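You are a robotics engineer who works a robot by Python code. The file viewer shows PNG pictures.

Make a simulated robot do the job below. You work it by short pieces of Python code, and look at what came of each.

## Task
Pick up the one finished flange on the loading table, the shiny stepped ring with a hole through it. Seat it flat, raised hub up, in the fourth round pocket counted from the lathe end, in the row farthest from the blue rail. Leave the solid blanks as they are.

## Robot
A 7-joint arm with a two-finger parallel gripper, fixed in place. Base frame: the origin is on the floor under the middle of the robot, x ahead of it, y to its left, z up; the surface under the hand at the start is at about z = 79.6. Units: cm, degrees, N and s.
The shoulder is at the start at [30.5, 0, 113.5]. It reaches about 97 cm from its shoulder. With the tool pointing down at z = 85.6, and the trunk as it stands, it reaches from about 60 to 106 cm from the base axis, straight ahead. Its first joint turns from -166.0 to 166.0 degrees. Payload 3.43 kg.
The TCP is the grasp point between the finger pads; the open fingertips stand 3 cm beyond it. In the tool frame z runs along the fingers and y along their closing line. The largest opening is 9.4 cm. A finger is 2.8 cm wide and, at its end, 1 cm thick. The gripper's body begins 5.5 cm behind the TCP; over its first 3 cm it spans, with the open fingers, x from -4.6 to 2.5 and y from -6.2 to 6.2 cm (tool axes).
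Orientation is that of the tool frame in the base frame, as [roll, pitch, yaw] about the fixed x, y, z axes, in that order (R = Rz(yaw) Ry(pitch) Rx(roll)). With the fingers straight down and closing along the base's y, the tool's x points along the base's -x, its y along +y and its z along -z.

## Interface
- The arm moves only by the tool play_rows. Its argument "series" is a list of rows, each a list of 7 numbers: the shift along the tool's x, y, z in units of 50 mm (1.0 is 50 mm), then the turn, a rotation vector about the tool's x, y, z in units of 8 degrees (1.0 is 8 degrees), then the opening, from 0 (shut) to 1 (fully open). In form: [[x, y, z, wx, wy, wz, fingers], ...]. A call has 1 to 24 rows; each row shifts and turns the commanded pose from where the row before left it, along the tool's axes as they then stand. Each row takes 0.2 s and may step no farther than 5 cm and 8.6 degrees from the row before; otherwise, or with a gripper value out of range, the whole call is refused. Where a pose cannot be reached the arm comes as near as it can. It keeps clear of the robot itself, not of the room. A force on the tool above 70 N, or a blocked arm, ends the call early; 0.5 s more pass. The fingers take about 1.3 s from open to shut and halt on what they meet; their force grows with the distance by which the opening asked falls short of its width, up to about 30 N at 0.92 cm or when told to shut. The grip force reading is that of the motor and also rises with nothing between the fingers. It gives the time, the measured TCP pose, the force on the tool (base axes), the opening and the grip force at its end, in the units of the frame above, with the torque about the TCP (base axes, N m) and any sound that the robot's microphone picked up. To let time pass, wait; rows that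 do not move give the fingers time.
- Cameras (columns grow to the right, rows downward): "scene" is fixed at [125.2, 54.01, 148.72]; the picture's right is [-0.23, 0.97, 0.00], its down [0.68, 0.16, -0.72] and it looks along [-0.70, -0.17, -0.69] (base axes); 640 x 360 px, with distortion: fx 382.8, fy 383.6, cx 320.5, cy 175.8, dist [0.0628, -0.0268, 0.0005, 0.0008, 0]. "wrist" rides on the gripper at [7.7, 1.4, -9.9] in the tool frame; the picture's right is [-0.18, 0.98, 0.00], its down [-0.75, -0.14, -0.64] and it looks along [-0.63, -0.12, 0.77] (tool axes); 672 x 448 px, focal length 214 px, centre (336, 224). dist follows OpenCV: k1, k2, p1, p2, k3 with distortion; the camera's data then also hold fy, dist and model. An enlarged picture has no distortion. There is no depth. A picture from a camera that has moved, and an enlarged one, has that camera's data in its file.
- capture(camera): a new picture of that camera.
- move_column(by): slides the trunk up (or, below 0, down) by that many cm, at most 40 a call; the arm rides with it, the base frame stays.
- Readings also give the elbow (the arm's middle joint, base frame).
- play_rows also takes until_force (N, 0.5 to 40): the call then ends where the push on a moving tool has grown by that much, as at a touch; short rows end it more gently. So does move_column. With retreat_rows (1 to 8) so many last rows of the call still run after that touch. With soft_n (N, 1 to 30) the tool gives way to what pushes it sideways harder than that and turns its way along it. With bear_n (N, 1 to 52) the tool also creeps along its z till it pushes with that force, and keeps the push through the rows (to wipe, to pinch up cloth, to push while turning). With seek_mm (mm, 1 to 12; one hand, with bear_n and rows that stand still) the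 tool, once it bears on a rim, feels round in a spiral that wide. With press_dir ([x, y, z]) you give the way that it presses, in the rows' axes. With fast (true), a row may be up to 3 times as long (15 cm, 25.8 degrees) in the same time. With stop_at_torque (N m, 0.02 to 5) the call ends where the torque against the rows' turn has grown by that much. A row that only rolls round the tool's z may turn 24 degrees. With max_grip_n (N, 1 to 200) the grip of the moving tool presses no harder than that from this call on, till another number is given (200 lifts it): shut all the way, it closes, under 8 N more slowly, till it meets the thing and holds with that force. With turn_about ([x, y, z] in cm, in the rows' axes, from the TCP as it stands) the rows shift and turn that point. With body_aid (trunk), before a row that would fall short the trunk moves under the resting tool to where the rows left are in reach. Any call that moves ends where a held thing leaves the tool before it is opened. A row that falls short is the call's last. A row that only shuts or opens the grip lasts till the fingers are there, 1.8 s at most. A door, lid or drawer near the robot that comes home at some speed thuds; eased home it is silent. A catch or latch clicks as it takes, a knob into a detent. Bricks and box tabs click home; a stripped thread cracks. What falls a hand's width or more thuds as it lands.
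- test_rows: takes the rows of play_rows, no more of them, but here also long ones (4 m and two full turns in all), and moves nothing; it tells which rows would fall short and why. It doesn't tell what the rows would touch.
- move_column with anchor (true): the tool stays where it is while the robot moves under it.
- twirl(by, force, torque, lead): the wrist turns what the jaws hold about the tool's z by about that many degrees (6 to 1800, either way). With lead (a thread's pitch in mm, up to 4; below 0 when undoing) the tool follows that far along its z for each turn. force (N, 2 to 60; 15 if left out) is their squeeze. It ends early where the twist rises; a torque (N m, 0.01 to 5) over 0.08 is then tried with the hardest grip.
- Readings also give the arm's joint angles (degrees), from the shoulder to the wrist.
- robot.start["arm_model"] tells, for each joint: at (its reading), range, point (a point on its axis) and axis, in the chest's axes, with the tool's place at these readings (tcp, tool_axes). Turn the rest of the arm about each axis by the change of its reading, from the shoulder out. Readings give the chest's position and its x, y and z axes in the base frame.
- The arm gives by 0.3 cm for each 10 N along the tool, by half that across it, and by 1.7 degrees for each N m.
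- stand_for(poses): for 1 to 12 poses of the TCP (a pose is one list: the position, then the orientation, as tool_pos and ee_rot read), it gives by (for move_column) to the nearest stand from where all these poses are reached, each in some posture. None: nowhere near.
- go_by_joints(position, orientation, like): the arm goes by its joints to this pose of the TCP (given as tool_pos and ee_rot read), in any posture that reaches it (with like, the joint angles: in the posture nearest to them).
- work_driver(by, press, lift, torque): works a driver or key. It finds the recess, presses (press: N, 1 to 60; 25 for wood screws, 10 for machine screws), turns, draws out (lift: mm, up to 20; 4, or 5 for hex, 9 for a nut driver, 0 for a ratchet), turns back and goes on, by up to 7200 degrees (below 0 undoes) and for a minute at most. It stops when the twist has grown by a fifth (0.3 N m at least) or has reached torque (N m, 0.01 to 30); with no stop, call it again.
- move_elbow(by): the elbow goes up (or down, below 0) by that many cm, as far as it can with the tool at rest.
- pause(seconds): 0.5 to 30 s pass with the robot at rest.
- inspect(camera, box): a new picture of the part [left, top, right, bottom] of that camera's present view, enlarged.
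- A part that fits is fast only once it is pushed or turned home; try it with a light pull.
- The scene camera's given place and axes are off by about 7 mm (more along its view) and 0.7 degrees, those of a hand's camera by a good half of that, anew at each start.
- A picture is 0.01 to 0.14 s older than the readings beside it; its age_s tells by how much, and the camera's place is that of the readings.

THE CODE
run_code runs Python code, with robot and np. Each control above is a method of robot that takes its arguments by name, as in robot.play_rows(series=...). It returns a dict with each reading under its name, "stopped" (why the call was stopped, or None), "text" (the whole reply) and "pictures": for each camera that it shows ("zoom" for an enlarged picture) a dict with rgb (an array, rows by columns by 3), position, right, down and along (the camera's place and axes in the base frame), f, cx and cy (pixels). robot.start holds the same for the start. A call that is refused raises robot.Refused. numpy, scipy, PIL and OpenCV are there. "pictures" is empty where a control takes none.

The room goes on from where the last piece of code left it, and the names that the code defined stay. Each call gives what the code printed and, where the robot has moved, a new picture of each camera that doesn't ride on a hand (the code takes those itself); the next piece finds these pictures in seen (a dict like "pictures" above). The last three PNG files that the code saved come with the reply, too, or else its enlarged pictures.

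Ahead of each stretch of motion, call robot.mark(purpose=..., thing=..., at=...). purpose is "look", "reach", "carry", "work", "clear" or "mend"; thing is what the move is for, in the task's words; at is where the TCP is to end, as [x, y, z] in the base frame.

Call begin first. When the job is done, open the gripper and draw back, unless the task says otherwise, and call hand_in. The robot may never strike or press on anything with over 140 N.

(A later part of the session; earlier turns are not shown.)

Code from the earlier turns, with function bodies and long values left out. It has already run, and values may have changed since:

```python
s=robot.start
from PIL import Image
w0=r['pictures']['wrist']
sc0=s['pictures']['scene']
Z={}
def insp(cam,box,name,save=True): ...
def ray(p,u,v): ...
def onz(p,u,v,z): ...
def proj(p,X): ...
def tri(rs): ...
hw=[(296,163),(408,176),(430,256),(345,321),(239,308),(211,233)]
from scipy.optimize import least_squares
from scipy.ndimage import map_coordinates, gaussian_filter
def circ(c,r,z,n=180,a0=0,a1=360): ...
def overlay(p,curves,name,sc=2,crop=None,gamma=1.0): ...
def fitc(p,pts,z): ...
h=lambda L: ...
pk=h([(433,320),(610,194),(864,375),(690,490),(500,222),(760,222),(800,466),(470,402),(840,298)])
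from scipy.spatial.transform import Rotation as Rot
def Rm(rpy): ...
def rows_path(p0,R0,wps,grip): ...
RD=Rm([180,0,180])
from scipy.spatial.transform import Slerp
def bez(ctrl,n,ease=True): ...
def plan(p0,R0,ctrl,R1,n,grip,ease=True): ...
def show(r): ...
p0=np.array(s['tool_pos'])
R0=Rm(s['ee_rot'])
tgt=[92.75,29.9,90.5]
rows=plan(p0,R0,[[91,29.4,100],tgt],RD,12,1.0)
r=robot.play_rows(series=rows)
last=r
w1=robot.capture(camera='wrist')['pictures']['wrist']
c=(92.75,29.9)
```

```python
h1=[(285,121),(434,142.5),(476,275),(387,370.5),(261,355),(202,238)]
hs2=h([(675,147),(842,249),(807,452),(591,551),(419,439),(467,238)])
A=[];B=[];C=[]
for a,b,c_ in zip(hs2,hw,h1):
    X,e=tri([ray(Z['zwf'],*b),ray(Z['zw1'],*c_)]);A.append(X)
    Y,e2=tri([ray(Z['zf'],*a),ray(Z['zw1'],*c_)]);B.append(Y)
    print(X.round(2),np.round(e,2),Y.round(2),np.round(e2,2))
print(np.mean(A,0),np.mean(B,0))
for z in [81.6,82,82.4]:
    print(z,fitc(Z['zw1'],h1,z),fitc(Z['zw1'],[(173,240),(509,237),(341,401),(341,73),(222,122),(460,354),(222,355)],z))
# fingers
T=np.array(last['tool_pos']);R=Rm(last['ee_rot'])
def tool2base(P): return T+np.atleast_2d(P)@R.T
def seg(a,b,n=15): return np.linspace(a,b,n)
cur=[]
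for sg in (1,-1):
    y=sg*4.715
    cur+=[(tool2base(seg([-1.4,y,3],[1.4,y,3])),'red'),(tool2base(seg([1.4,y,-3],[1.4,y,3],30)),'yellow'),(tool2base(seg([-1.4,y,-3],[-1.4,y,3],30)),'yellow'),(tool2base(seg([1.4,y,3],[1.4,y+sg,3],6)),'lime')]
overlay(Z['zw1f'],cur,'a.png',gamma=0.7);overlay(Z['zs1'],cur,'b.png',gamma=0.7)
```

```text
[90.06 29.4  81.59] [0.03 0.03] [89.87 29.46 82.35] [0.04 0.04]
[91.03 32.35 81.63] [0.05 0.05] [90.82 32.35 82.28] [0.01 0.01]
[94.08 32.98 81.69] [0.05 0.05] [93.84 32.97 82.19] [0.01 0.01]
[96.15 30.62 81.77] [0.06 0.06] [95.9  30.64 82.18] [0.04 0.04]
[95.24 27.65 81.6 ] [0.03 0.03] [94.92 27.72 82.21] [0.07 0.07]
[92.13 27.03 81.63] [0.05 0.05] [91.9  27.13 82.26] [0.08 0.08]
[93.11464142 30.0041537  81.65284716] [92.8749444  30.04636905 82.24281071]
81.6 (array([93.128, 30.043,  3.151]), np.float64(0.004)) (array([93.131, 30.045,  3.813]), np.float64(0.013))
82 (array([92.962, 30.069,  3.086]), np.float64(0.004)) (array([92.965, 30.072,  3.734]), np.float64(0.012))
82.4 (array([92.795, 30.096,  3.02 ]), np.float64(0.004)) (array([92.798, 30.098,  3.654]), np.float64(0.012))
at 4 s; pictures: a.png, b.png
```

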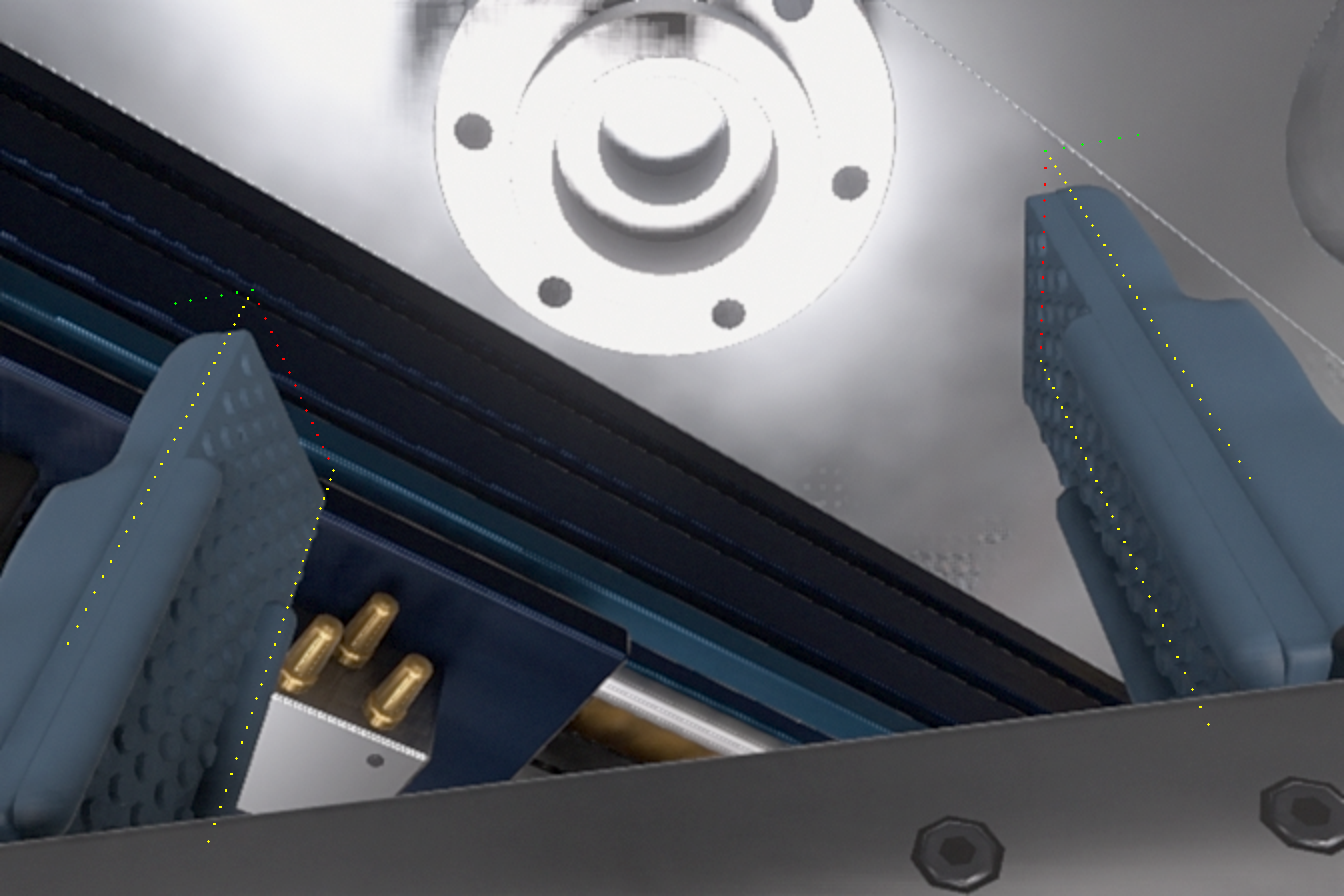

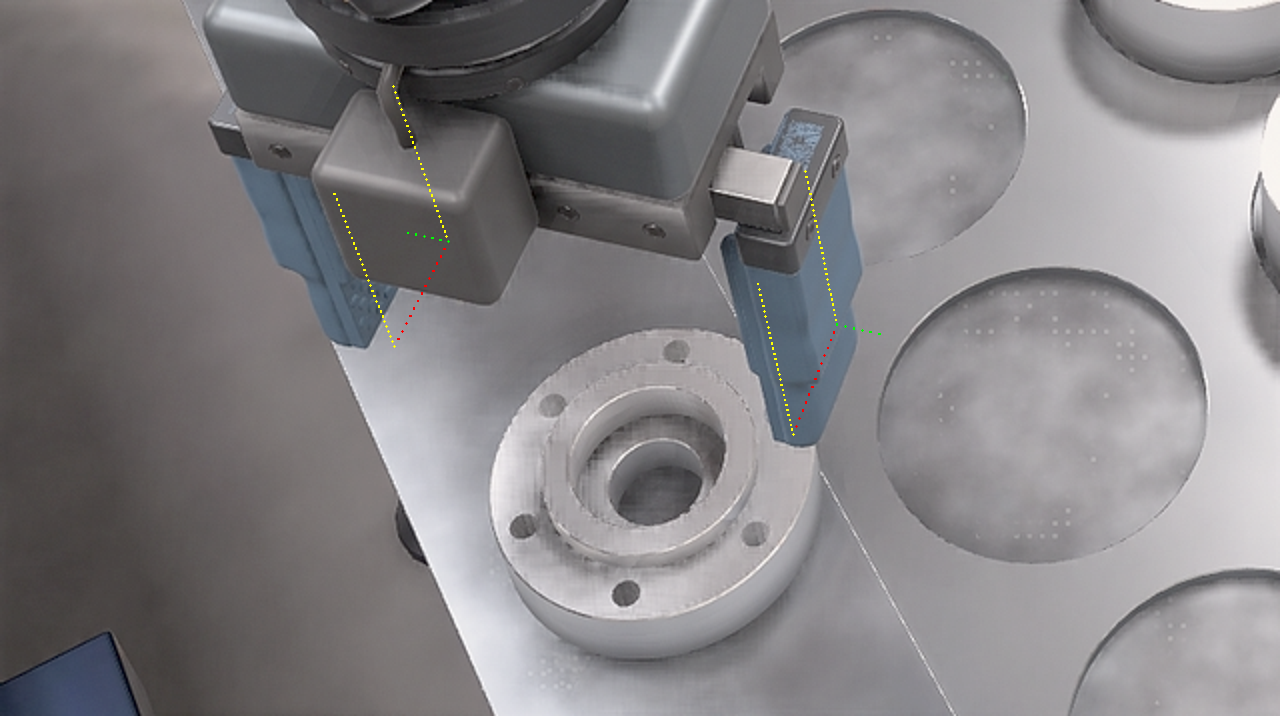

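```python
OBS=[]  # (kind, picture, pose or None, data)
pose0=(np.array(s['tool_pos']),Rm(s['ee_rot'])); pose1=(np.array(last['tool_pos']),Rm(last['ee_rot']))
def corr(p,q,cam):
    d=q[0:6] if cam=='s' else q[6:12]
    M=np.stack([p['right'],p['down'],p['along']],1)
    U,_,Vt=np.linalg.svd(M);M=U@Vt
    M2=M@Rot.from_rotvec(np.radians(d[3:])).as_matrix()
    o={k:v for k,v in p.items()}
    o['position']=np.array(p['position'])+M@d[:3]
    o['right'],o['down'],o['along']=M2.T
    return o
def edge_pts(p,c,r,z,w=6,a0=0,a1=360,n=90,pol=0,thr=2.0):
    g=gaussian_filter(p['rgb'].astype(float).mean(2),0.8)
    X=circ(c,r,z,n,a0,a1);U=proj(p,X);U2=proj(p,circ(c,r+0.05,z,n,a0,a1));U3=proj(p,circ(c,r,z,n,a0+.1,a1+.1))
    out=[]
    for u,u2,u3 in zip(U,U2,U3):
        t=(u3-u);t/=np.linalg.norm(t);nn=np.array([t[1],-t[0]]);nn*=np.sign(nn@(u2-u))
        k=np.arange(-w,w+.01,.25);S=u+k[:,None]*nn
        if S.min()<2 or S[:,0].max()>g.shape[1]-3 or S[:,1].max()>g.shape[0]-3: continue
        v=map_coordinates(g,[S[:,1],S[:,0]],order=3,prefilter=False);dv=np.gradient(v)*4
        m=np.abs(dv) if pol==0 else dv*pol
        i=m.argmax()
        if m[i]>thr and 0<i<len(k)-1: out.append(S[i])
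    return np.array(out)
insp('wrist',[365,0,495,135],'zw1p7')
insp('wrist',[440,85,595,230],'zw1p8')
insp('scene',[255,260,345,360],'zs1p')
```

```text
zw1p7 (448, 672, 3) {'position': array([ 85.16,  31.31, 100.77]), 'right': array([ 0.1836,  0.983 , -0.0017]), 'down': array([ 0.7546, -0.1399,  0.6411]), 'along': array([ 0.63  , -0.1189, -0.7675]), 'f': 711.5, 'cx': 24.1, 'cy': 743.3, 'age_s': 0.025}
zw1p8 (448, 672, 3) {'position': array([ 85.16,  31.31, 100.77]), 'right': array([ 0.1836,  0.983 , -0.0017]), 'down': array([ 0.7546, -0.1399,  0.6411]), 'along': array([ 0.63  , -0.1189, -0.7675]), 'f': 662.4, 'cx': -224.8, 'cy': 429.5, 'age_s': 0.025}
zs1p (358, 640, 3) {'position': array([125.2 ,  54.01, 148.72]), 'right': array([-0.2321,  0.9727,  0.    ]), 'down': array([ 0.6751,  0.1611, -0.7199]), 'along': array([-0.7003, -0.1671, -0.694 ]), 'f': 1403.2, 'cx': 394.8, 'cy': -306.7, 'age_s': 0.029}
at 4 s; pictures: zw1p7.png, zw1p8.png, zs1p.png
```

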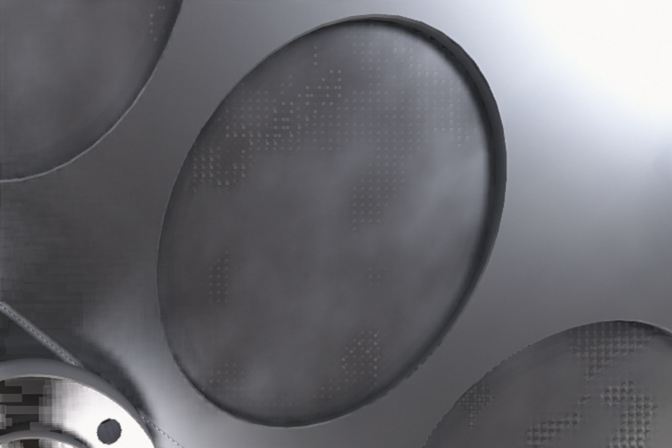

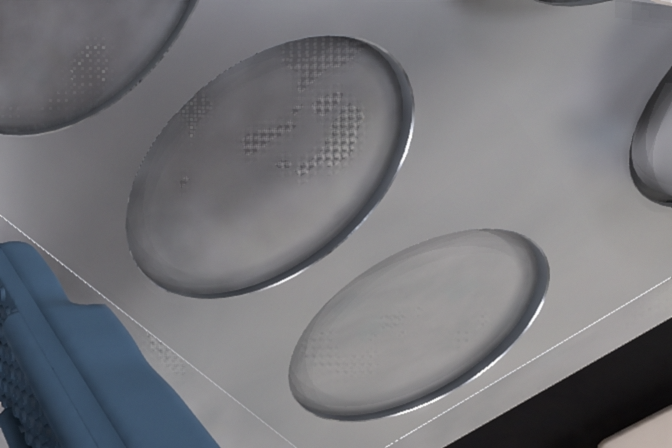

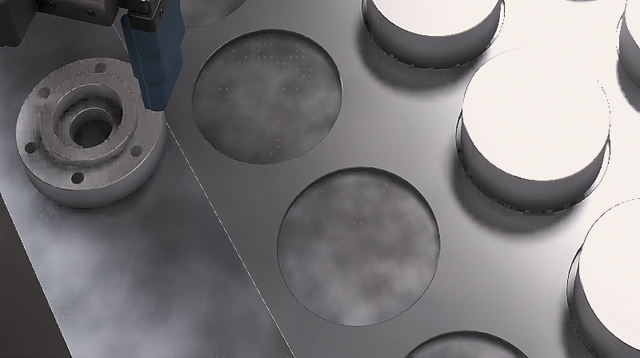

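```python
# pocket rim points: name -> list of (picture, cam, points)
PK={'a':[(Z['zw1p7'],'w',[(157,270),(378,14),(507,165),(280,427),(200,133),(290,40),(470,55),(480,285),(400,382),(185,385)]),
         (Z['zs1p'],'s',[(192,102),(275,29),(342,92),(260,164),(215,52),(322,143),(212,146),(322,48)])],
    'b':[(Z['zw1p8'],'w',[(126,228),(333,36),(414,112),(208,298),(190,103),(340,243),(260,53)]),
         (Z['zs1p'],'s',[(277,248),(360,167),(440,245),(357,326),(300,192),(418,302),(300,303),(417,189)])],
    'T':[(Z['zp'],'s',pk)]}
FH=[(Z['zf'],'s',hs2),(Z['zwf'],'w',hw),(Z['zw1'],'w',h1)]
FT=[(Z['zw1f'],'w',pose1,(1,1),h([(1027,198)])[0]),(Z['zw1f'],'w',pose1,(-1,1),h([(1024,400)])[0]),
    (Z['zw1f'],'w',pose1,(1,-1),h([(245,331)])[0]),(Z['zw1f'],'w',pose1,(-1,-1),h([(325,497)])[0]),
    (Z['zs1'],'s',pose1,(-1,1),h([(775,438)])[0]),(Z['zs1'],'s',pose1,(-1,-1),h([(368,345)])[0]),
    (Z['zb'],'s',pose0,(-1,-1),(199,291)),(Z['zb'],'s',pose0,(1,-1),(216,272))]
def res(q,verbose=False):
    out=[]
    out+=list(q[0:3]/[.4,.4,.7])+list(q[3:6]/.5)+list(q[6:9]/.3)+list(q[9:12]/.3)
    fx,fy,fz,rb,ph=q[12:17]; zt,rp=q[17:19]; hw_,tz=q[19:21]
    out+=[(zt-79.6)/.25,(hw_-1.35)/.1,(tz-3)/.15]
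    a=ph-np.radians(60)*np.arange(6)
    H=np.stack([fx+rb*np.cos(a),fy+rb*np.sin(a),np.full(6,fz)],1)
    for p,cam,pts in FH:
        pc=corr(p,q,cam);D=np.linalg.norm(H.mean(0)-pc['position'])
        e=(proj(pc,H)-np.array(pts))*D/p['f']
        if verbose: print('holes',e.mean(0).round(3))
        out+=list(e.ravel()/.1)
    for p,cam,(T,R),(sx,sy),uv in FT:
        X=T+R@np.array([sx*hw_,sy*4.715,tz]);pc=corr(p,q,cam);D=np.linalg.norm(X-pc['position'])
        e=(proj(pc,X)[0]-uv)*D/p['f']
        if verbose: print('tip',cam,e.round(2))
        out+=list(e/(.06 if cam=='w' else .15))
    for i,(k,L) in enumerate(PK.items()):
        c=q[21+2*i:23+2*i]
        for p,cam,pts in L:
            pc=corr(p,q,cam);P=np.array([onz(pc,u,v,zt) for u,v in pts])
            e=np.hypot(*(P[:,:2]-c).T)-rp
            if verbose: print('pocket',k,cam,e.round(2))
            out+=list(e/.1)
    return np.array(out)
q0=np.r_[np.zeros(12),92.8,30,81.8,3.1,np.radians(191),79.6,4.1,1.35,3,87.8,38,94.9,44.8,50.5,61.5]
sol=least_squares(res,q0);q=sol.x;res(q,True)
sd=np.sqrt(np.diag(np.linalg.inv(sol.jac.T@sol.jac)))
print(q.round(2));print(sd.round(2),sol.cost)
print('OD',fitc(corr(Z['zw1'],q,'w'),[(173,240),(509,237),(341,401),(341,73),(222,122),(460,354),(222,355)],q[14]))
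```

```text
holes [0.011 0.005]
holes [0.    0.007]
holes [-0.012 -0.004]
tip w [-0.02  0.  ]
tip w [-0.02 -0.05]
tip w [ 0.03 -0.02]
tip w [0.02 0.06]
tip s [-0.03 -0.15]
tip s [ 0.11 -0.01]
tip s [0.04 0.01]
tip s [-0.06 -0.09]
pocket a w [-0.01 -0.   -0.01 -0.02 -0.02  0.   -0.01  0.03 -0.05  0.13]
pocket a s [-0.01  0.04 -0.02 -0.06 -0.02  0.1  -0.03 -0.01]
pocket b w [-0.   -0.02 -0.01 -0.05 -0.09 -0.04 -0.02]
pocket b s [ 0.02  0.   -0.03 -0.03  0.03  0.04  0.    0.03]
pocket T s [ 0.05 -0.03 -0.03  0.01 -0.07  0.17  0.03  0.05 -0.04]
[ 2.700e-01 -3.000e-02  4.100e-01 -2.000e-01  1.300e-01  1.700e-01
  1.100e-01 -4.400e-01 -2.600e-01 -3.000e-02  1.700e-01 -6.000e-02
  9.258e+01  3.029e+01  8.171e+01  3.130e+00  3.340e+00  7.967e+01
  4.080e+00  1.380e+00  3.000e+00  8.793e+01  3.838e+01  9.481e+01
  4.528e+01  5.079e+01  6.202e+01]
[0.31 0.31 0.28 0.22 0.23 0.15 0.05 0.09 0.11 0.15 0.11 0.19 0.06 0.05
 0.16 0.03 0.01 0.16 0.02 0.03 0.12 0.06 0.07 0.07 0.08 0.23 0.21] 10.328021254196551
OD (array([92.595, 30.305,  3.776]), np.float64(0.013))
at 4 s; pictures: none, as the robot has not moved
```

```python
def cur_pose(r): return np.array(r['tool_pos']),Rm(r['ee_rot'])
p0,R0=cur_pose(last)
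tgt=[92.58,30.29,83.4]
rows=plan(p0,R0,[[92.58,30.29,88.5],[92.58,30.29,86],tgt],RD,6,1.0)
robot.mark(purpose='reach',thing='the finished flange',at=tgt)
last=robot.play_rows(series=rows);show(last)
w2=robot.capture(camera='wrist')['pictures']['wrist']
insp('wrist',[230,130,450,300],'zw2',save=False)
c=q[12:14]
overlay(corr(Z['zw2'],q,'w'),[(circ(c,3.776,q[14],60),'red'),(circ(c,3.776,q[17],60),'lime')],'a.png')
insp('scene',[190,250,290,330],'zs2')
```

```text
t: 5.2
tool_pos: [92.61, 30.38, 83.46]
ee_rot: [-180.0, -0.1, -179.9]
contact_force: [0.7, 0.6, -0.7]
ft_torque: [-0.03, 0.02, 0.0]
finger_gap: 9.43
gripper_force: 0.1
joint angles: [2.7, 82.5, -92.1, 60.7, 84.5, -84.6, 58.3]
elbow: [70.63, 2.1, 107.73]
joints allow a turn about the tool's z of: [110.0, -230.0]
trunk travel left (down, up): [-25.0, 24.0]
chest position: [30.8, 0.08, 113.11]
chest axes: [[1.0, 0.0, -0.0018], [0.0, 1.0, -0.0005], [0.0018, 0.0005, 1.0]]
zw2 (448, 672, 3) {'position': array([84.92, 31.71, 93.42]), 'right': array([ 0.1832,  0.9831, -0.0012]), 'down': array([ 0.7549, -0.1399,  0.6407]), 'along': array([ 0.6297, -0.1183, -0.7678]), 'f': 565.0, 'cx': 325.5, 'cy': 247.7, 'age_s': 0.039}
zs2 (358, 640, 3) {'position': array([125.2 ,  54.01, 148.72]), 'right': array([-0.2321,  0.9727,  0.    ]), 'down': array([ 0.6751,  0.1611, -0.7199]), 'along': array([-0.7003, -0.1671, -0.694 ]), 'f': 1737.3, 'cx': 682.4, 'cy': -333.3, 'age_s': 0.043}
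at 5 s; pictures: scene, a.png, zs2.png
```

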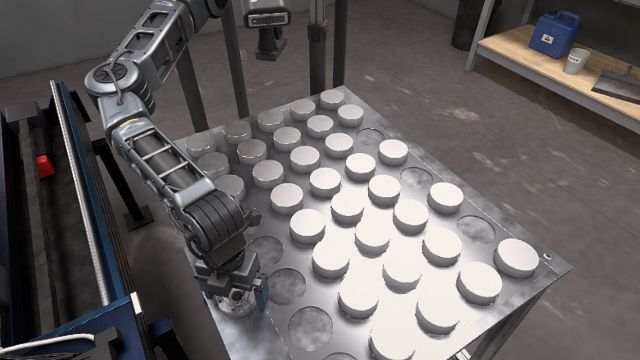

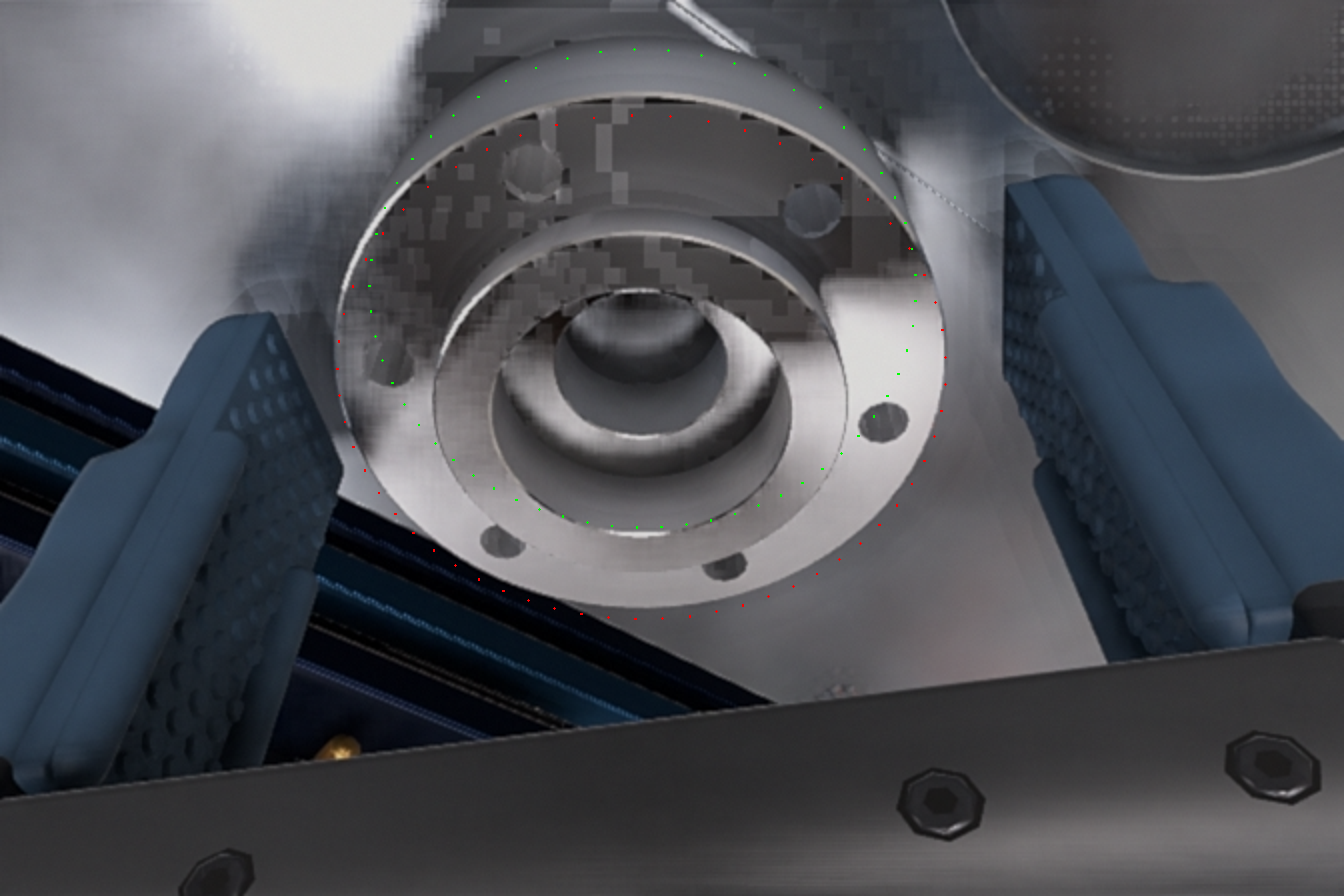

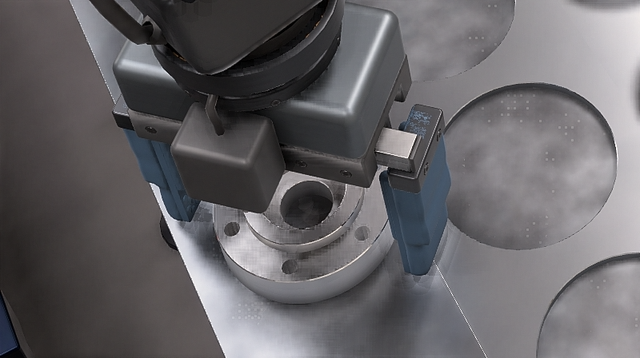

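```python
pose2=cur_pose(last)
last=robot.play_rows(series=[[0,0,0,0,0,0,0.0]]);show(last)
pose3=cur_pose(last)
insp('wrist',[230,130,450,300],'zw3')
insp('scene',[190,250,290,330],'zs3')
```

```text
t: 6.6
tool_pos: [92.61, 30.33, 83.47]
ee_rot: [-180.0, 0.1, -179.9]
contact_force: [0.4, 0.6, 0.1]
mean force: [0.22, -0.01, 0.0]
ft_torque: [0.07, 0.02, 0.02]
finger_gap: 7.5
gripper_force: 30.0
joint angles: [2.8, 82.5, -92.0, 61.0, 84.2, -84.5, 58.5]
elbow: [70.45, 1.94, 107.76]
joints allow a turn about the tool's z of: [110.0, -230.0]
trunk travel left (down, up): [-25.0, 24.0]
chest position: [30.8, 0.08, 113.11]
chest axes: [[1.0, 0.0, -0.0018], [0.0, 1.0, -0.0006], [0.0018, 0.0006, 1.0]]
zw3 (448, 672, 3) {'position': array([84.87, 31.73, 93.34]), 'right': array([1.832e-01, 9.831e-01, 3.000e-04]), 'down': array([ 0.7524, -0.1405,  0.6435]), 'along': array([ 0.6326, -0.1177, -0.7654]), 'f': 565.0, 'cx': 325.5, 'cy': 247.7, 'age_s': 0.029}
zs3 (358, 640, 3) {'position': array([125.2 ,  54.01, 148.72]), 'right': array([-0.2321,  0.9727,  0.    ]), 'down': array([ 0.6751,  0.1611, -0.7199]), 'along': array([-0.7003, -0.1671, -0.694 ]), 'f': 1737.3, 'cx': 682.4, 'cy': -333.3, 'age_s': 0.033}
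at 7 s; pictures: scene, zw3.png, zs3.png
```

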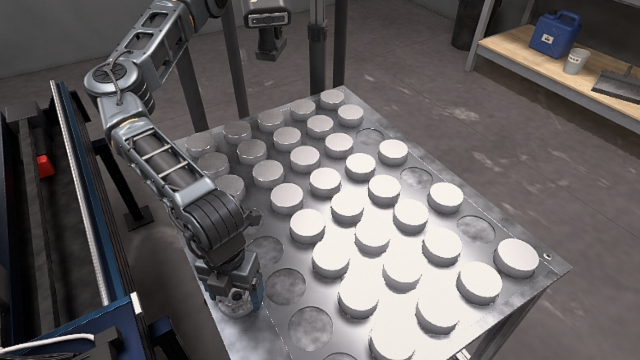

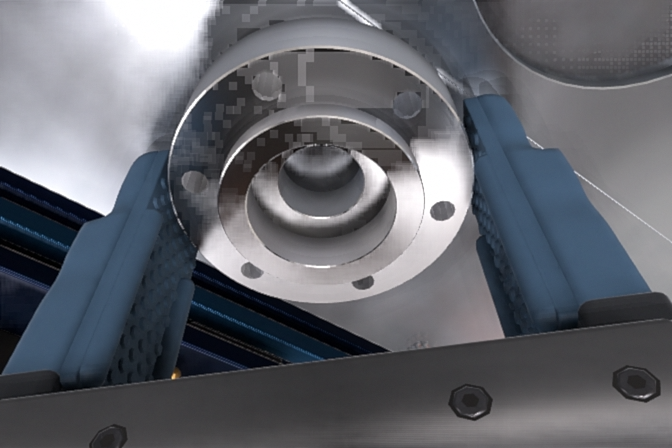

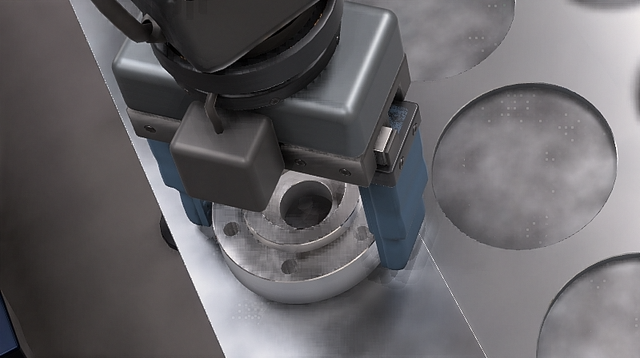

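```python
p0,R0=cur_pose(last)
tgt=[50.9,62.0,88.3]
ctrl=[[p0[0],p0[1],94],[86,35.3,94],[51.5,61.5,96],tgt]
P,u=bez([p0]+ctrl,22)
print(P.round(1))
rows=plan(p0,R0,ctrl,R0,22,0.0)
t=robot.test_rows(series=rows)['text'];print(t)
if 'every row is in reach' in t:
    robot.mark(purpose='carry',thing='the finished flange, to the fourth pocket from the lathe end in the row farthest from the blue rail',at=[50.9,62.0,83.1])
    last=robot.play_rows(series=rows);show(last)
    pose4=cur_pose(last)
    w4=robot.capture(camera='wrist')['pictures']['wrist']
    Image.fromarray(w4['rgb']).resize((1344,896),Image.LANCZOS).save('w4.png')
    insp('wrist',[230,80,450,260],'zw4')
    insp('scene',[376,130,466,210],'zs4')
```

```text
[[92.6 30.3 84.4]
 [92.5 30.4 85.7]
 [92.  30.8 87.4]
 [91.  31.5 89.1]
 [89.4 32.8 90.6]
 [87.2 34.4 91.7]
 [84.7 36.3 92.4]
 [82.  38.3 93. ]
 [79.2 40.5 93.3]
 [76.2 42.8 93.6]
 [73.1 45.1 93.7]
 [70.1 47.4 93.7]
 [67.1 49.6 93.6]
 [64.2 51.8 93.4]
 [61.5 53.9 93.1]
 [59.  55.8 92.7]
 [56.7 57.6 92.2]
 [54.7 59.1 91.6]
 [53.1 60.3 90.9]
 [51.9 61.3 90.1]
 [51.1 61.8 89.1]
 [50.9 62.  88.3]]
every row is in reach
t: 9.1
tool_pos: [84.64, 36.26, 92.4]
ee_rot: [179.9, 0.0, -179.9]
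contact_force: [1.0, 0.5, 0.0]
ft_torque: [-0.01, 0.03, -0.01]
finger_gap: 4.76
gripper_force: 0.0
joint angles: [1.1, 86.4, -84.1, 75.4, 84.9, -94.7, 73.8]
elbow: [70.56, 2.93, 110.67]
joints allow a turn about the tool's z of: [100.0, -240.0]
trunk travel left (down, up): [-25.0, 24.0]
chest position: [30.68, 0.13, 112.57]
chest axes: [[1.0, 0.0007, -0.0017], [-0.0007, 1.0, -0.0006], [0.0017, 0.0006, 1.0]]
stopped in row 9: the held thing left the tool; the commanded pose is now the measured one
zw4 (448, 672, 3) {'position': array([ 76.97,  37.54, 102.34]), 'right': array([0.1833, 0.9831, 0.0027]), 'down': array([ 0.7522, -0.142 ,  0.6434]), 'along': array([ 0.6329, -0.1159, -0.7655]), 'f': 533.6, 'cx': 326.0, 'cy': 358.4, 'age_s': 0.026}
zs4 (358, 640, 3) {'position': array([125.2 ,  54.01, 148.72]), 'right': array([-0.2321,  0.9727,  0.    ]), 'down': array([ 0.6751,  0.1611, -0.7199]), 'along': array([-0.7003, -0.1671, -0.694 ]), 'f': 1721.3, 'cx': -128.7, 'cy': 205.0, 'age_s': 0.03}
at 10 s; pictures: scene, w4.png, zw4.png, zs4.png
```

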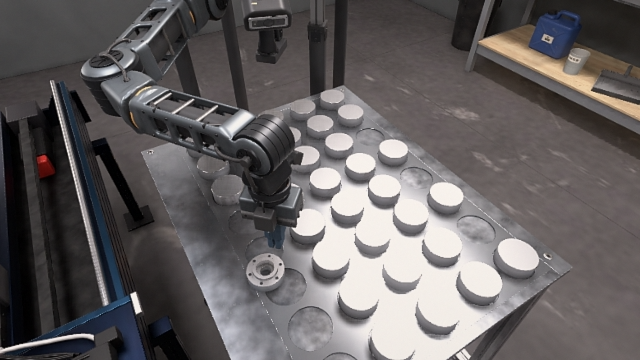

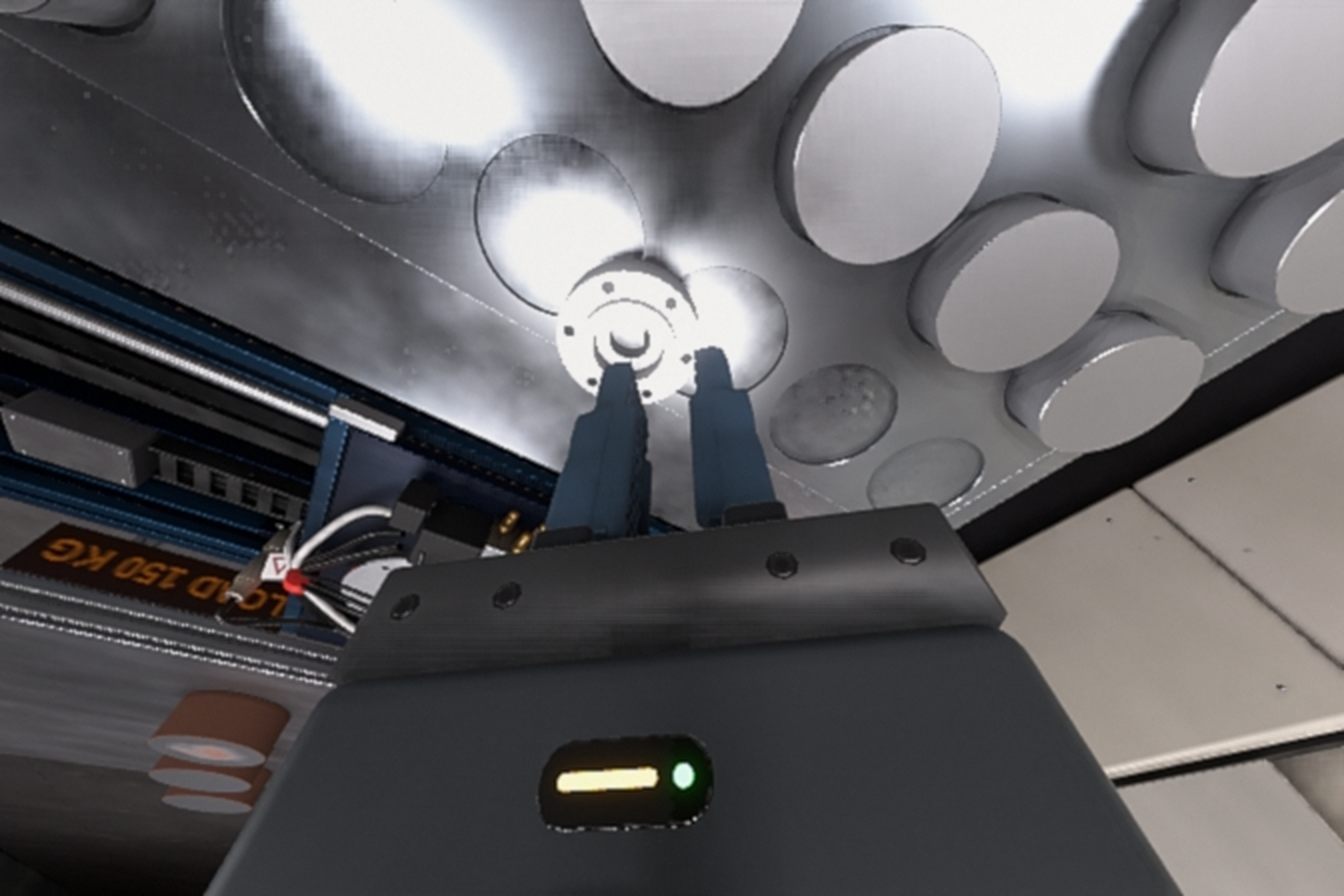

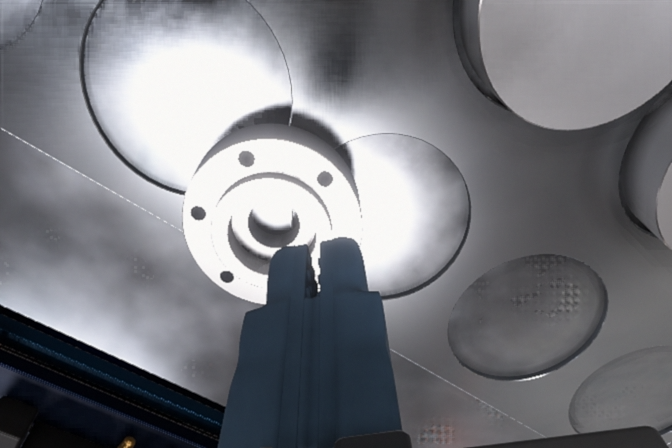

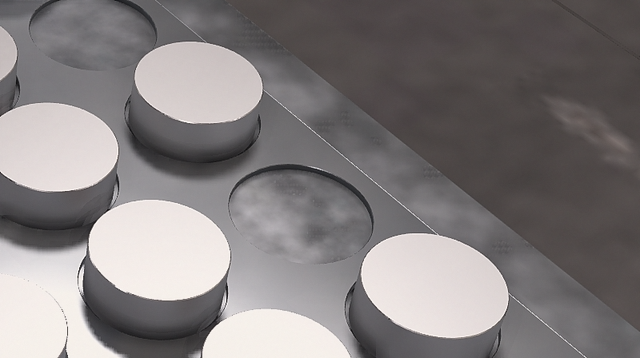

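```python
insp('scene',[235,243,295,297],'zs5')
insp('wrist',[268,115,360,210],'zw5')
a=sc0['rgb'].astype(int);b=seen['scene']['rgb'].astype(int)
d=np.abs(gaussian_filter((a-b).astype(float),(1,1,0))).mean(2)
Image.fromarray(np.clip(d*5,0,255).astype(np.uint8)).resize((1280,720)).save('d.png')
```

```text
zs5 (358, 640, 3) {'position': array([125.2 ,  54.01, 148.72]), 'right': array([-0.2321,  0.9727,  0.    ]), 'down': array([ 0.6751,  0.1611, -0.7199]), 'along': array([-0.7003, -0.1671, -0.694 ]), 'f': 2566.2, 'cx': 690.1, 'cy': -447.3, 'age_s': 0.03}
zw5 (448, 672, 3) {'position': array([ 76.97,  37.54, 102.34]), 'right': array([0.1833, 0.9831, 0.0027]), 'down': array([ 0.7522, -0.142 ,  0.6434]), 'along': array([ 0.6329, -0.1159, -0.7655]), 'f': 1011.0, 'cx': 439.7, 'cy': 514.0, 'age_s': 0.026}
at 10 s; pictures: zs5.png, zw5.png, d.png
```

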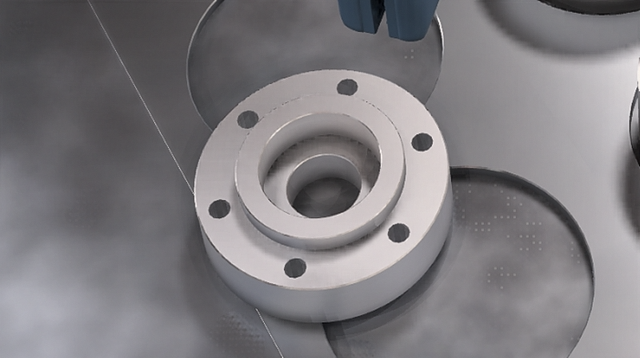

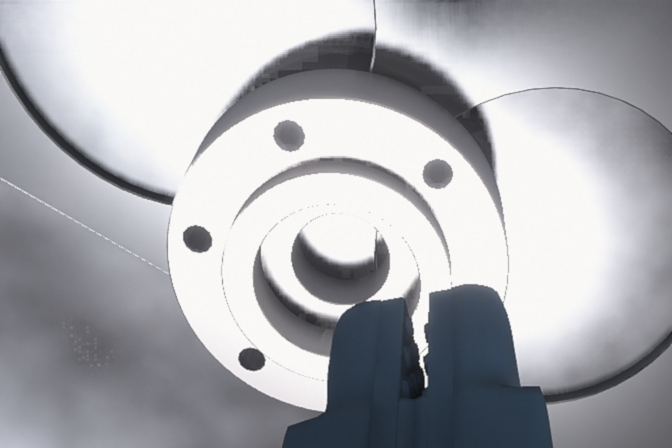

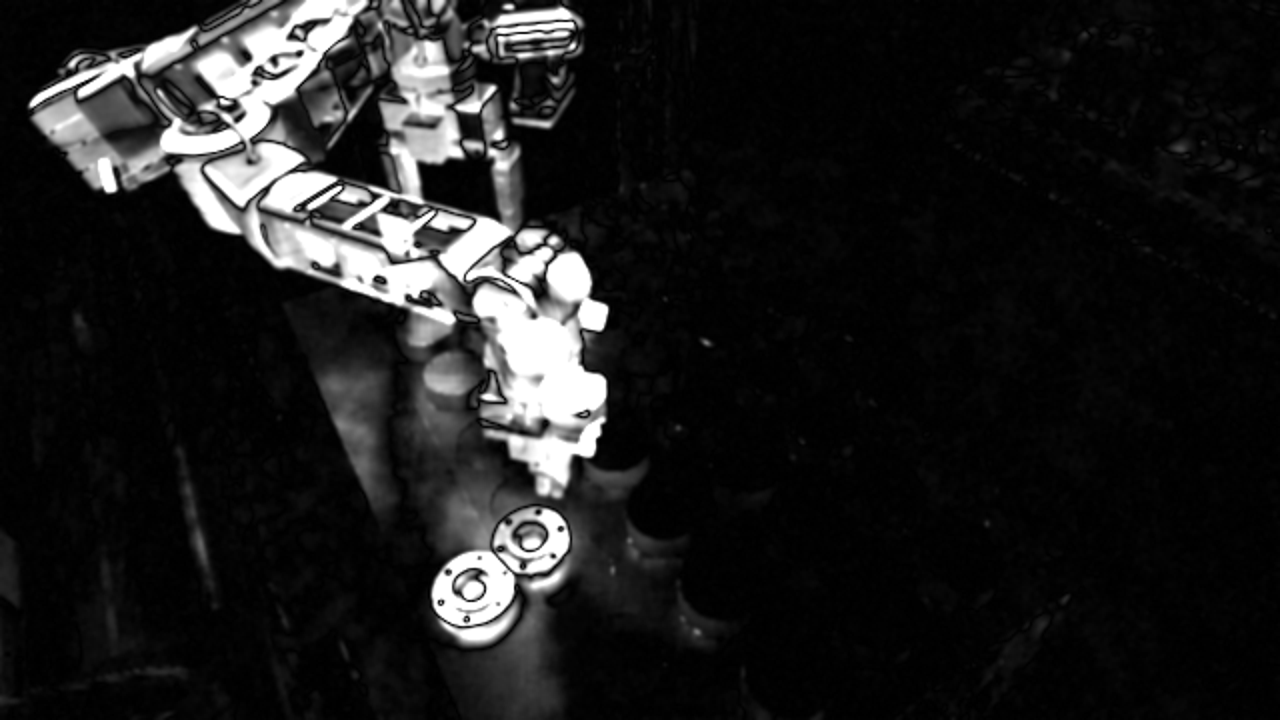

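```python
h2=h([(533,172),(812,210),(883,422),(725,565),(502,541),(389,362)])
hs5=[(347,87),(422,142),(398,232.5),(295,267.5),(219,209),(248,119)]
hw5=[(289,135.5),(437.5,173.5),None,None,(252,358.5),(197.5,239)]
# wrist shots: id -> (picture for nominal pose, tool pose)
WS={0:(Z['zwf'],pose0),1:(Z['zw1'],pose1),2:(Z['zw2'],pose2),4:(Z['zw5'],pose4)}
FH2=[(0,Z['zf'],'s',hs2),(0,Z['zwf'],0,hw),(0,Z['zw1'],1,h1),(0,Z['zw2'],2,h2),(1,Z['zs5'],'s',hs5),(1,Z['zw5'],4,hw5)]
PK2={'a':[(Z['zw1p7'],1,PK['a'][0][2]),(Z['zs1p'],'s',PK['a'][1][2]),(Z['zw4'],4,[(388,133),(470,210),(450,160),(448,267),(400,296)])],
     'b':[(Z['zw1p8'],1,PK['b'][0][2]),(Z['zs1p'],'s',PK['b'][1][2]),(Z['zw4'],4,[(447,330),(550,254),(608,300),(510,381)])],
     'T':[(Z['zp'],'s',pk)]}
FT2=[(p,(1 if cam=='w' else 's'),po,sg,uv) for p,cam,po,sg,uv in FT]
class BA:
    def __init__(s_):
        s_.names={};s_.x0=[]
    def add(s_,n,v):
        v=list(np.atleast_1d(v));s_.names[n]=slice(len(s_.x0),len(s_.x0)+len(v));s_.x0+=v
    def get(s_,x): return {n:x[sl] for n,sl in s_.names.items()}
def camof(p,cam,V):
    qq=np.r_[V['cs'],V['cw']]
    if cam=='s': return corr(p,qq,'s')
    pc=corr(p,qq,'w');n=V['n%d'%cam]
    T,R=WS[cam][1]
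    alt=T+R@np.array([7.68,1.37,-9.95])-np.array(p['position'])
    pc['position']=pc['position']+alt/2+n[:3]
    Q=Rot.from_rotvec(np.radians(n[3:])).as_matrix()
    for k in('right','down','along'): pc[k]=Q@pc[k]
    return pc
def build(FL0,PK0):
    B=BA();B.add('cs',np.zeros(6));B.add('cw',np.zeros(6));B.add('g',[81.7,3.13,79.65,4.08,1.38,3.0])
    for k in WS:B.add('n%d'%k,np.zeros(6))
    for i,f in enumerate(FL0):B.add('f%d'%i,f)
    for k in PK2:B.add('p'+k,PK0[k])
    return B
def res2(x,B,verbose=False):
    V=B.get(x);out=[]
    out+=list(V['cs']/[.4,.4,.7,.5,.5,.5])+list(V['cw']/[.3,.3,.35,.3,.3,.3])
    for k in WS: out+=list(V['n%d'%k]/[.05,.05,.05,.08,.08,.08])
    fz,rb,zt,rp,hw_,tz=V['g']
    out+=[(zt-79.6)/.15,(hw_-1.35)/.1,(tz-3)/.15]
    for i,p,cam,pts in FH2:
        fx,fy,ph=V['f%d'%i];a=ph-np.radians(60)*np.arange(6)
        H=np.stack([fx+rb*np.cos(a),fy+rb*np.sin(a),np.full(6,fz)],1)
        pc=camof(p,cam,V);D=np.linalg.norm(H.mean(0)-pc['position'])
        ok=[j for j in range(6) if pts[j] is not None]
        e=(proj(pc,H[ok])-np.array([pts[j] for j in ok]))*D/p['f']
        if verbose: print('holes',i,cam,e.mean(0).round(3),e.std().round(3))
        out+=list(e.ravel()/.04)
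    for p,cam,(T,R),(sx,sy),uv in FT2:
        if cam=='s':
            X=T+R@np.array([sx*hw_,sy*4.715,tz]);pc=camof(p,cam,V)
        else:
            pc=corr(p,np.r_[V['cs'],V['cw']],'w')
            X=np.array(p['position'])+R@(np.array([sx*hw_,sy*4.715,tz])-[7.68,1.37,-9.95])
        D=np.linalg.norm(X-pc['position'])
        e=(proj(pc,X)[0]-uv)*D/p['f']
        if verbose: print('tip',cam,e.round(2))
        out+=list(e/(.06 if cam!='s' else .15))
    for k,L in PK2.items():
        c=V['p'+k]
        for p,cam,pts in L:
            pc=camof(p,cam,V);P=np.array([onz(pc,u,v,zt) for u,v in pts])
            e=np.hypot(*(P[:,:2]-c).T)-rp
            if verbose: print('pocket',k,cam,e.round(2))
            out+=list(e/.08)
    return np.array(out)
FL0=[[92.5,30.3,3.34],[86,33.5,3.3]];PK0={'a':[87.9,38.4],'b':[94.8,45.3],'T':[50.8,62]}
B=build(FL0,PK0);sol=least_squares(res2,B.x0,args=(B,));res2(sol.x,B,True)
V=B.get(sol.x);SD=B.get(np.sqrt(np.diag(np.linalg.inv(sol.jac.T@sol.jac))))
np.set_printoptions(suppress=True)
for k in V: print(k,V[k].round(2),SD[k].round(2))
c=V['f1'][:2]
overlay(camof(Z['zs5'],'s',V),[(circ(c,3.776,V['g'][0],60),'red'),(circ(c,3.776,V['g'][2],60),'lime'),(circ(V['pa'],4.08,V['g'][2],60),'yellow'),(circ(V['pa'],4.08,V['g'][2]-.4,60),'cyan')],'a.png')
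overlay(camof(Z['zw1p7'],1,V),[(circ(V['pa'],4.08,V['g'][2],60),'yellow'),(circ(V['pa'],4.08,V['g'][2]-.4,60),'cyan')],'b.png',gamma=.7)
```

```text
holes 0 s [0.002 0.006] 0.008
holes 0 0 [0. 0.] 0.02
holes 0 1 [-0.002 -0.006] 0.01
holes 0 2 [-0.002  0.001] 0.012
holes 1 s [ 0.004 -0.003] 0.008
holes 1 4 [-0.004  0.009] 0.012
tip 1 [-0.02  0.  ]
tip 1 [-0.02 -0.04]
tip 1 [ 0.04 -0.02]
tip 1 [0.02 0.06]
tip s [-0.05 -0.14]
tip s [ 0.09 -0.01]
tip s [ 0.06 -0.  ]
tip s [-0.05 -0.1 ]
pocket a 1 [-0.    0.02  0.01 -0.03 -0.02  0.02  0.02  0.05 -0.05  0.13]
pocket a s [-0.02  0.02 -0.02 -0.05 -0.04  0.12 -0.02 -0.02]
pocket a 4 [-0.03 -0.04 -0.05 -0.01 -0.03]
pocket b 1 [-0.01 -0.    0.01 -0.08 -0.08 -0.06 -0.01]
pocket b s [ 0.01  0.   -0.01 -0.03  0.02  0.05 -0.01  0.04]
pocket b 4 [ 0.04 -0.05 -0.01  0.05]
pocket T s [ 0.05 -0.03 -0.03  0.01 -0.06  0.17  0.03  0.05 -0.04]
cs [ 0.32  0.02  0.5  -0.17  0.09  0.12] [0.28 0.28 0.24 0.2  0.21 0.14]
cw [ 0.14 -0.22 -0.19  0.3   0.2  -0.08] [0.05 0.08 0.09 0.14 0.13 0.16]
g [81.67  3.13 79.67  4.08  1.38  3.04] [0.11 0.01 0.11 0.02 0.03 0.11]
n0 [ 0.01  0.    0.    0.   -0.01 -0.  ] [0.05 0.05 0.05 0.07 0.07 0.07]
n1 [-0.05 -0.01 -0.01  0.01  0.02 -0.04] [0.04 0.04 0.04 0.07 0.07 0.07]
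n2 [ 0.02 -0.03  0.   -0.02 -0.01 -0.  ] [0.04 0.04 0.04 0.08 0.08 0.08]
n4 [-0.01  0.03  0.02  0.02  0.01  0.04] [0.04 0.04 0.04 0.07 0.07 0.07]
f0 [92.57 30.3   3.34] [0.05 0.04 0.  ]
f1 [86.37 33.84  3.23] [0.05 0.05 0.  ]
pa [87.91 38.39] [0.06 0.05]
pb [94.79 45.28] [0.08 0.07]
pT [50.78 61.96] [0.19 0.17]
at 10 s; pictures: a.png, b.png
```

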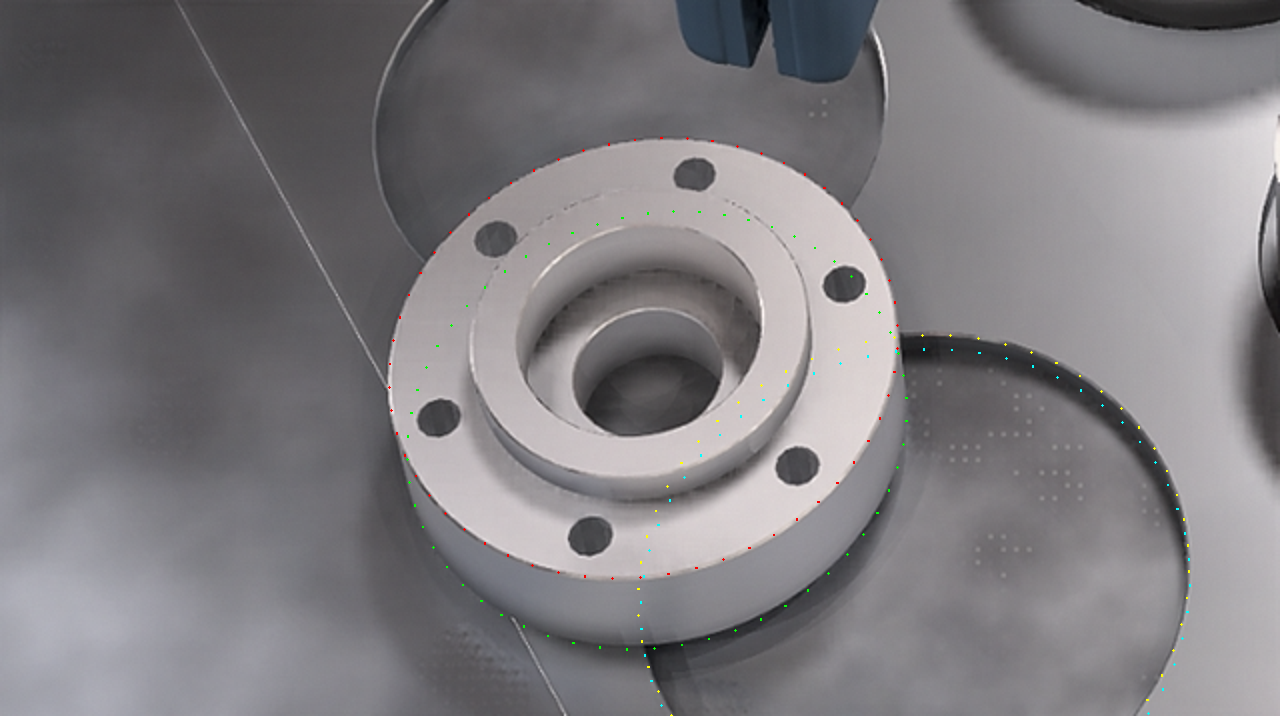

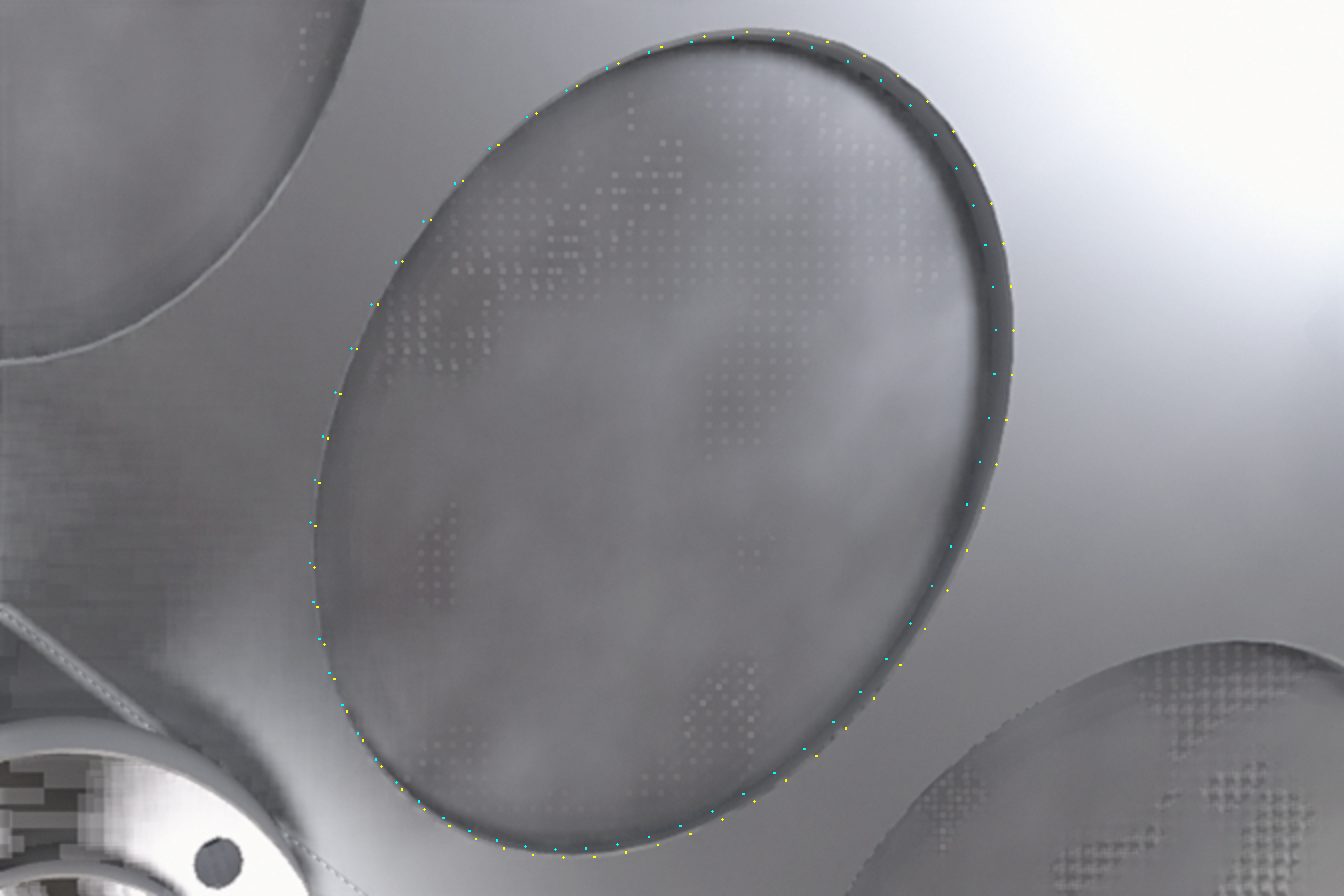

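```python
p0,R0=cur_pose(last)
tgt=[86.37,33.84,83.02]
rows=plan(p0,R0,[[86.37,33.84,90.5],[86.37,33.84,89],[86.37,33.84,87],tgt],RD,15,1.0)
P,u=bez([p0]+[[86.37,33.84,90.5],[86.37,33.84,89],[86.37,33.84,87],tgt],15);print(P.round(2))
robot.mark(purpose='mend',thing='the finished flange that slipped out: grip it anew, deeper',at=tgt)
last=robot.play_rows(series=rows);show(last)
pose6=cur_pose(last)
insp('wrist',[230,130,450,300],'zw6',save=False)
WS[6]=(Z['zw6'],pose6);V['n6']=np.zeros(6)
c=V['f1'][:2]
overlay(camof(Z['zw6'],6,V),[(circ(c,3.776,V['g'][0],60),'red'),(circ(c,3.776,V['g'][2],60),'lime')],'a.png')
insp('scene',[220,230,320,305],'zs6')
```

```text
[[84.77 36.08 92.26]
 [84.97 35.8  92.01]
 [85.24 35.42 91.65]
 [85.55 34.99 91.16]
 [85.86 34.56 90.51]
 [86.11 34.21 89.69]
 [86.26 34.   88.75]
 [86.33 33.9  87.76]
 [86.36 33.86 86.78]
 [86.37 33.84 85.86]
 [86.37 33.84 85.02]
 [86.37 33.84 84.29]
 [86.37 33.84 83.71]
 [86.37 33.84 83.28]
 [86.37 33.84 83.02]]
t: 12.9
tool_pos: [86.46, 33.8, 83.15]
ee_rot: [180.0, 0.3, -179.8]
contact_force: [-0.3, 1.9, -0.4]
ft_torque: [0.03, 0.01, 0.02]
finger_gap: 9.41
gripper_force: 0.1
joint angles: [3.5, 79.3, -88.1, 73.4, 78.9, -88.6, 69.7]
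elbow: [70.38, 1.68, 105.41]
joints allow a turn about the tool's z of: [100.0, -240.0]
trunk travel left (down, up): [-24.2, 24.8]
chest position: [30.69, 0.1, 112.59]
chest axes: [[1.0, 0.0, -0.0017], [0.0, 1.0, -0.0006], [0.0017, 0.0006, 1.0]]
zw6 (448, 672, 3) {'position': array([78.75, 35.1 , 93.09]), 'right': array([ 0.1804,  0.9836, -0.0002]), 'down': array([ 0.7512, -0.1376,  0.6455]), 'along': array([ 0.635 , -0.1166, -0.7637]), 'f': 565.0, 'cx': 325.5, 'cy': 247.7, 'age_s': 0.024}
zs6 (358, 640, 3) {'position': array([125.2 ,  54.01, 148.72]), 'right': array([-0.2321,  0.9727,  0.    ]), 'down': array([ 0.6751,  0.1611, -0.7199]), 'along': array([-0.7003, -0.1671, -0.694 ]), 'f': 1848.3, 'cx': 562.6, 'cy': -259.9, 'age_s': 0.028}
at 13 s; pictures: scene, a.png, zs6.png
```

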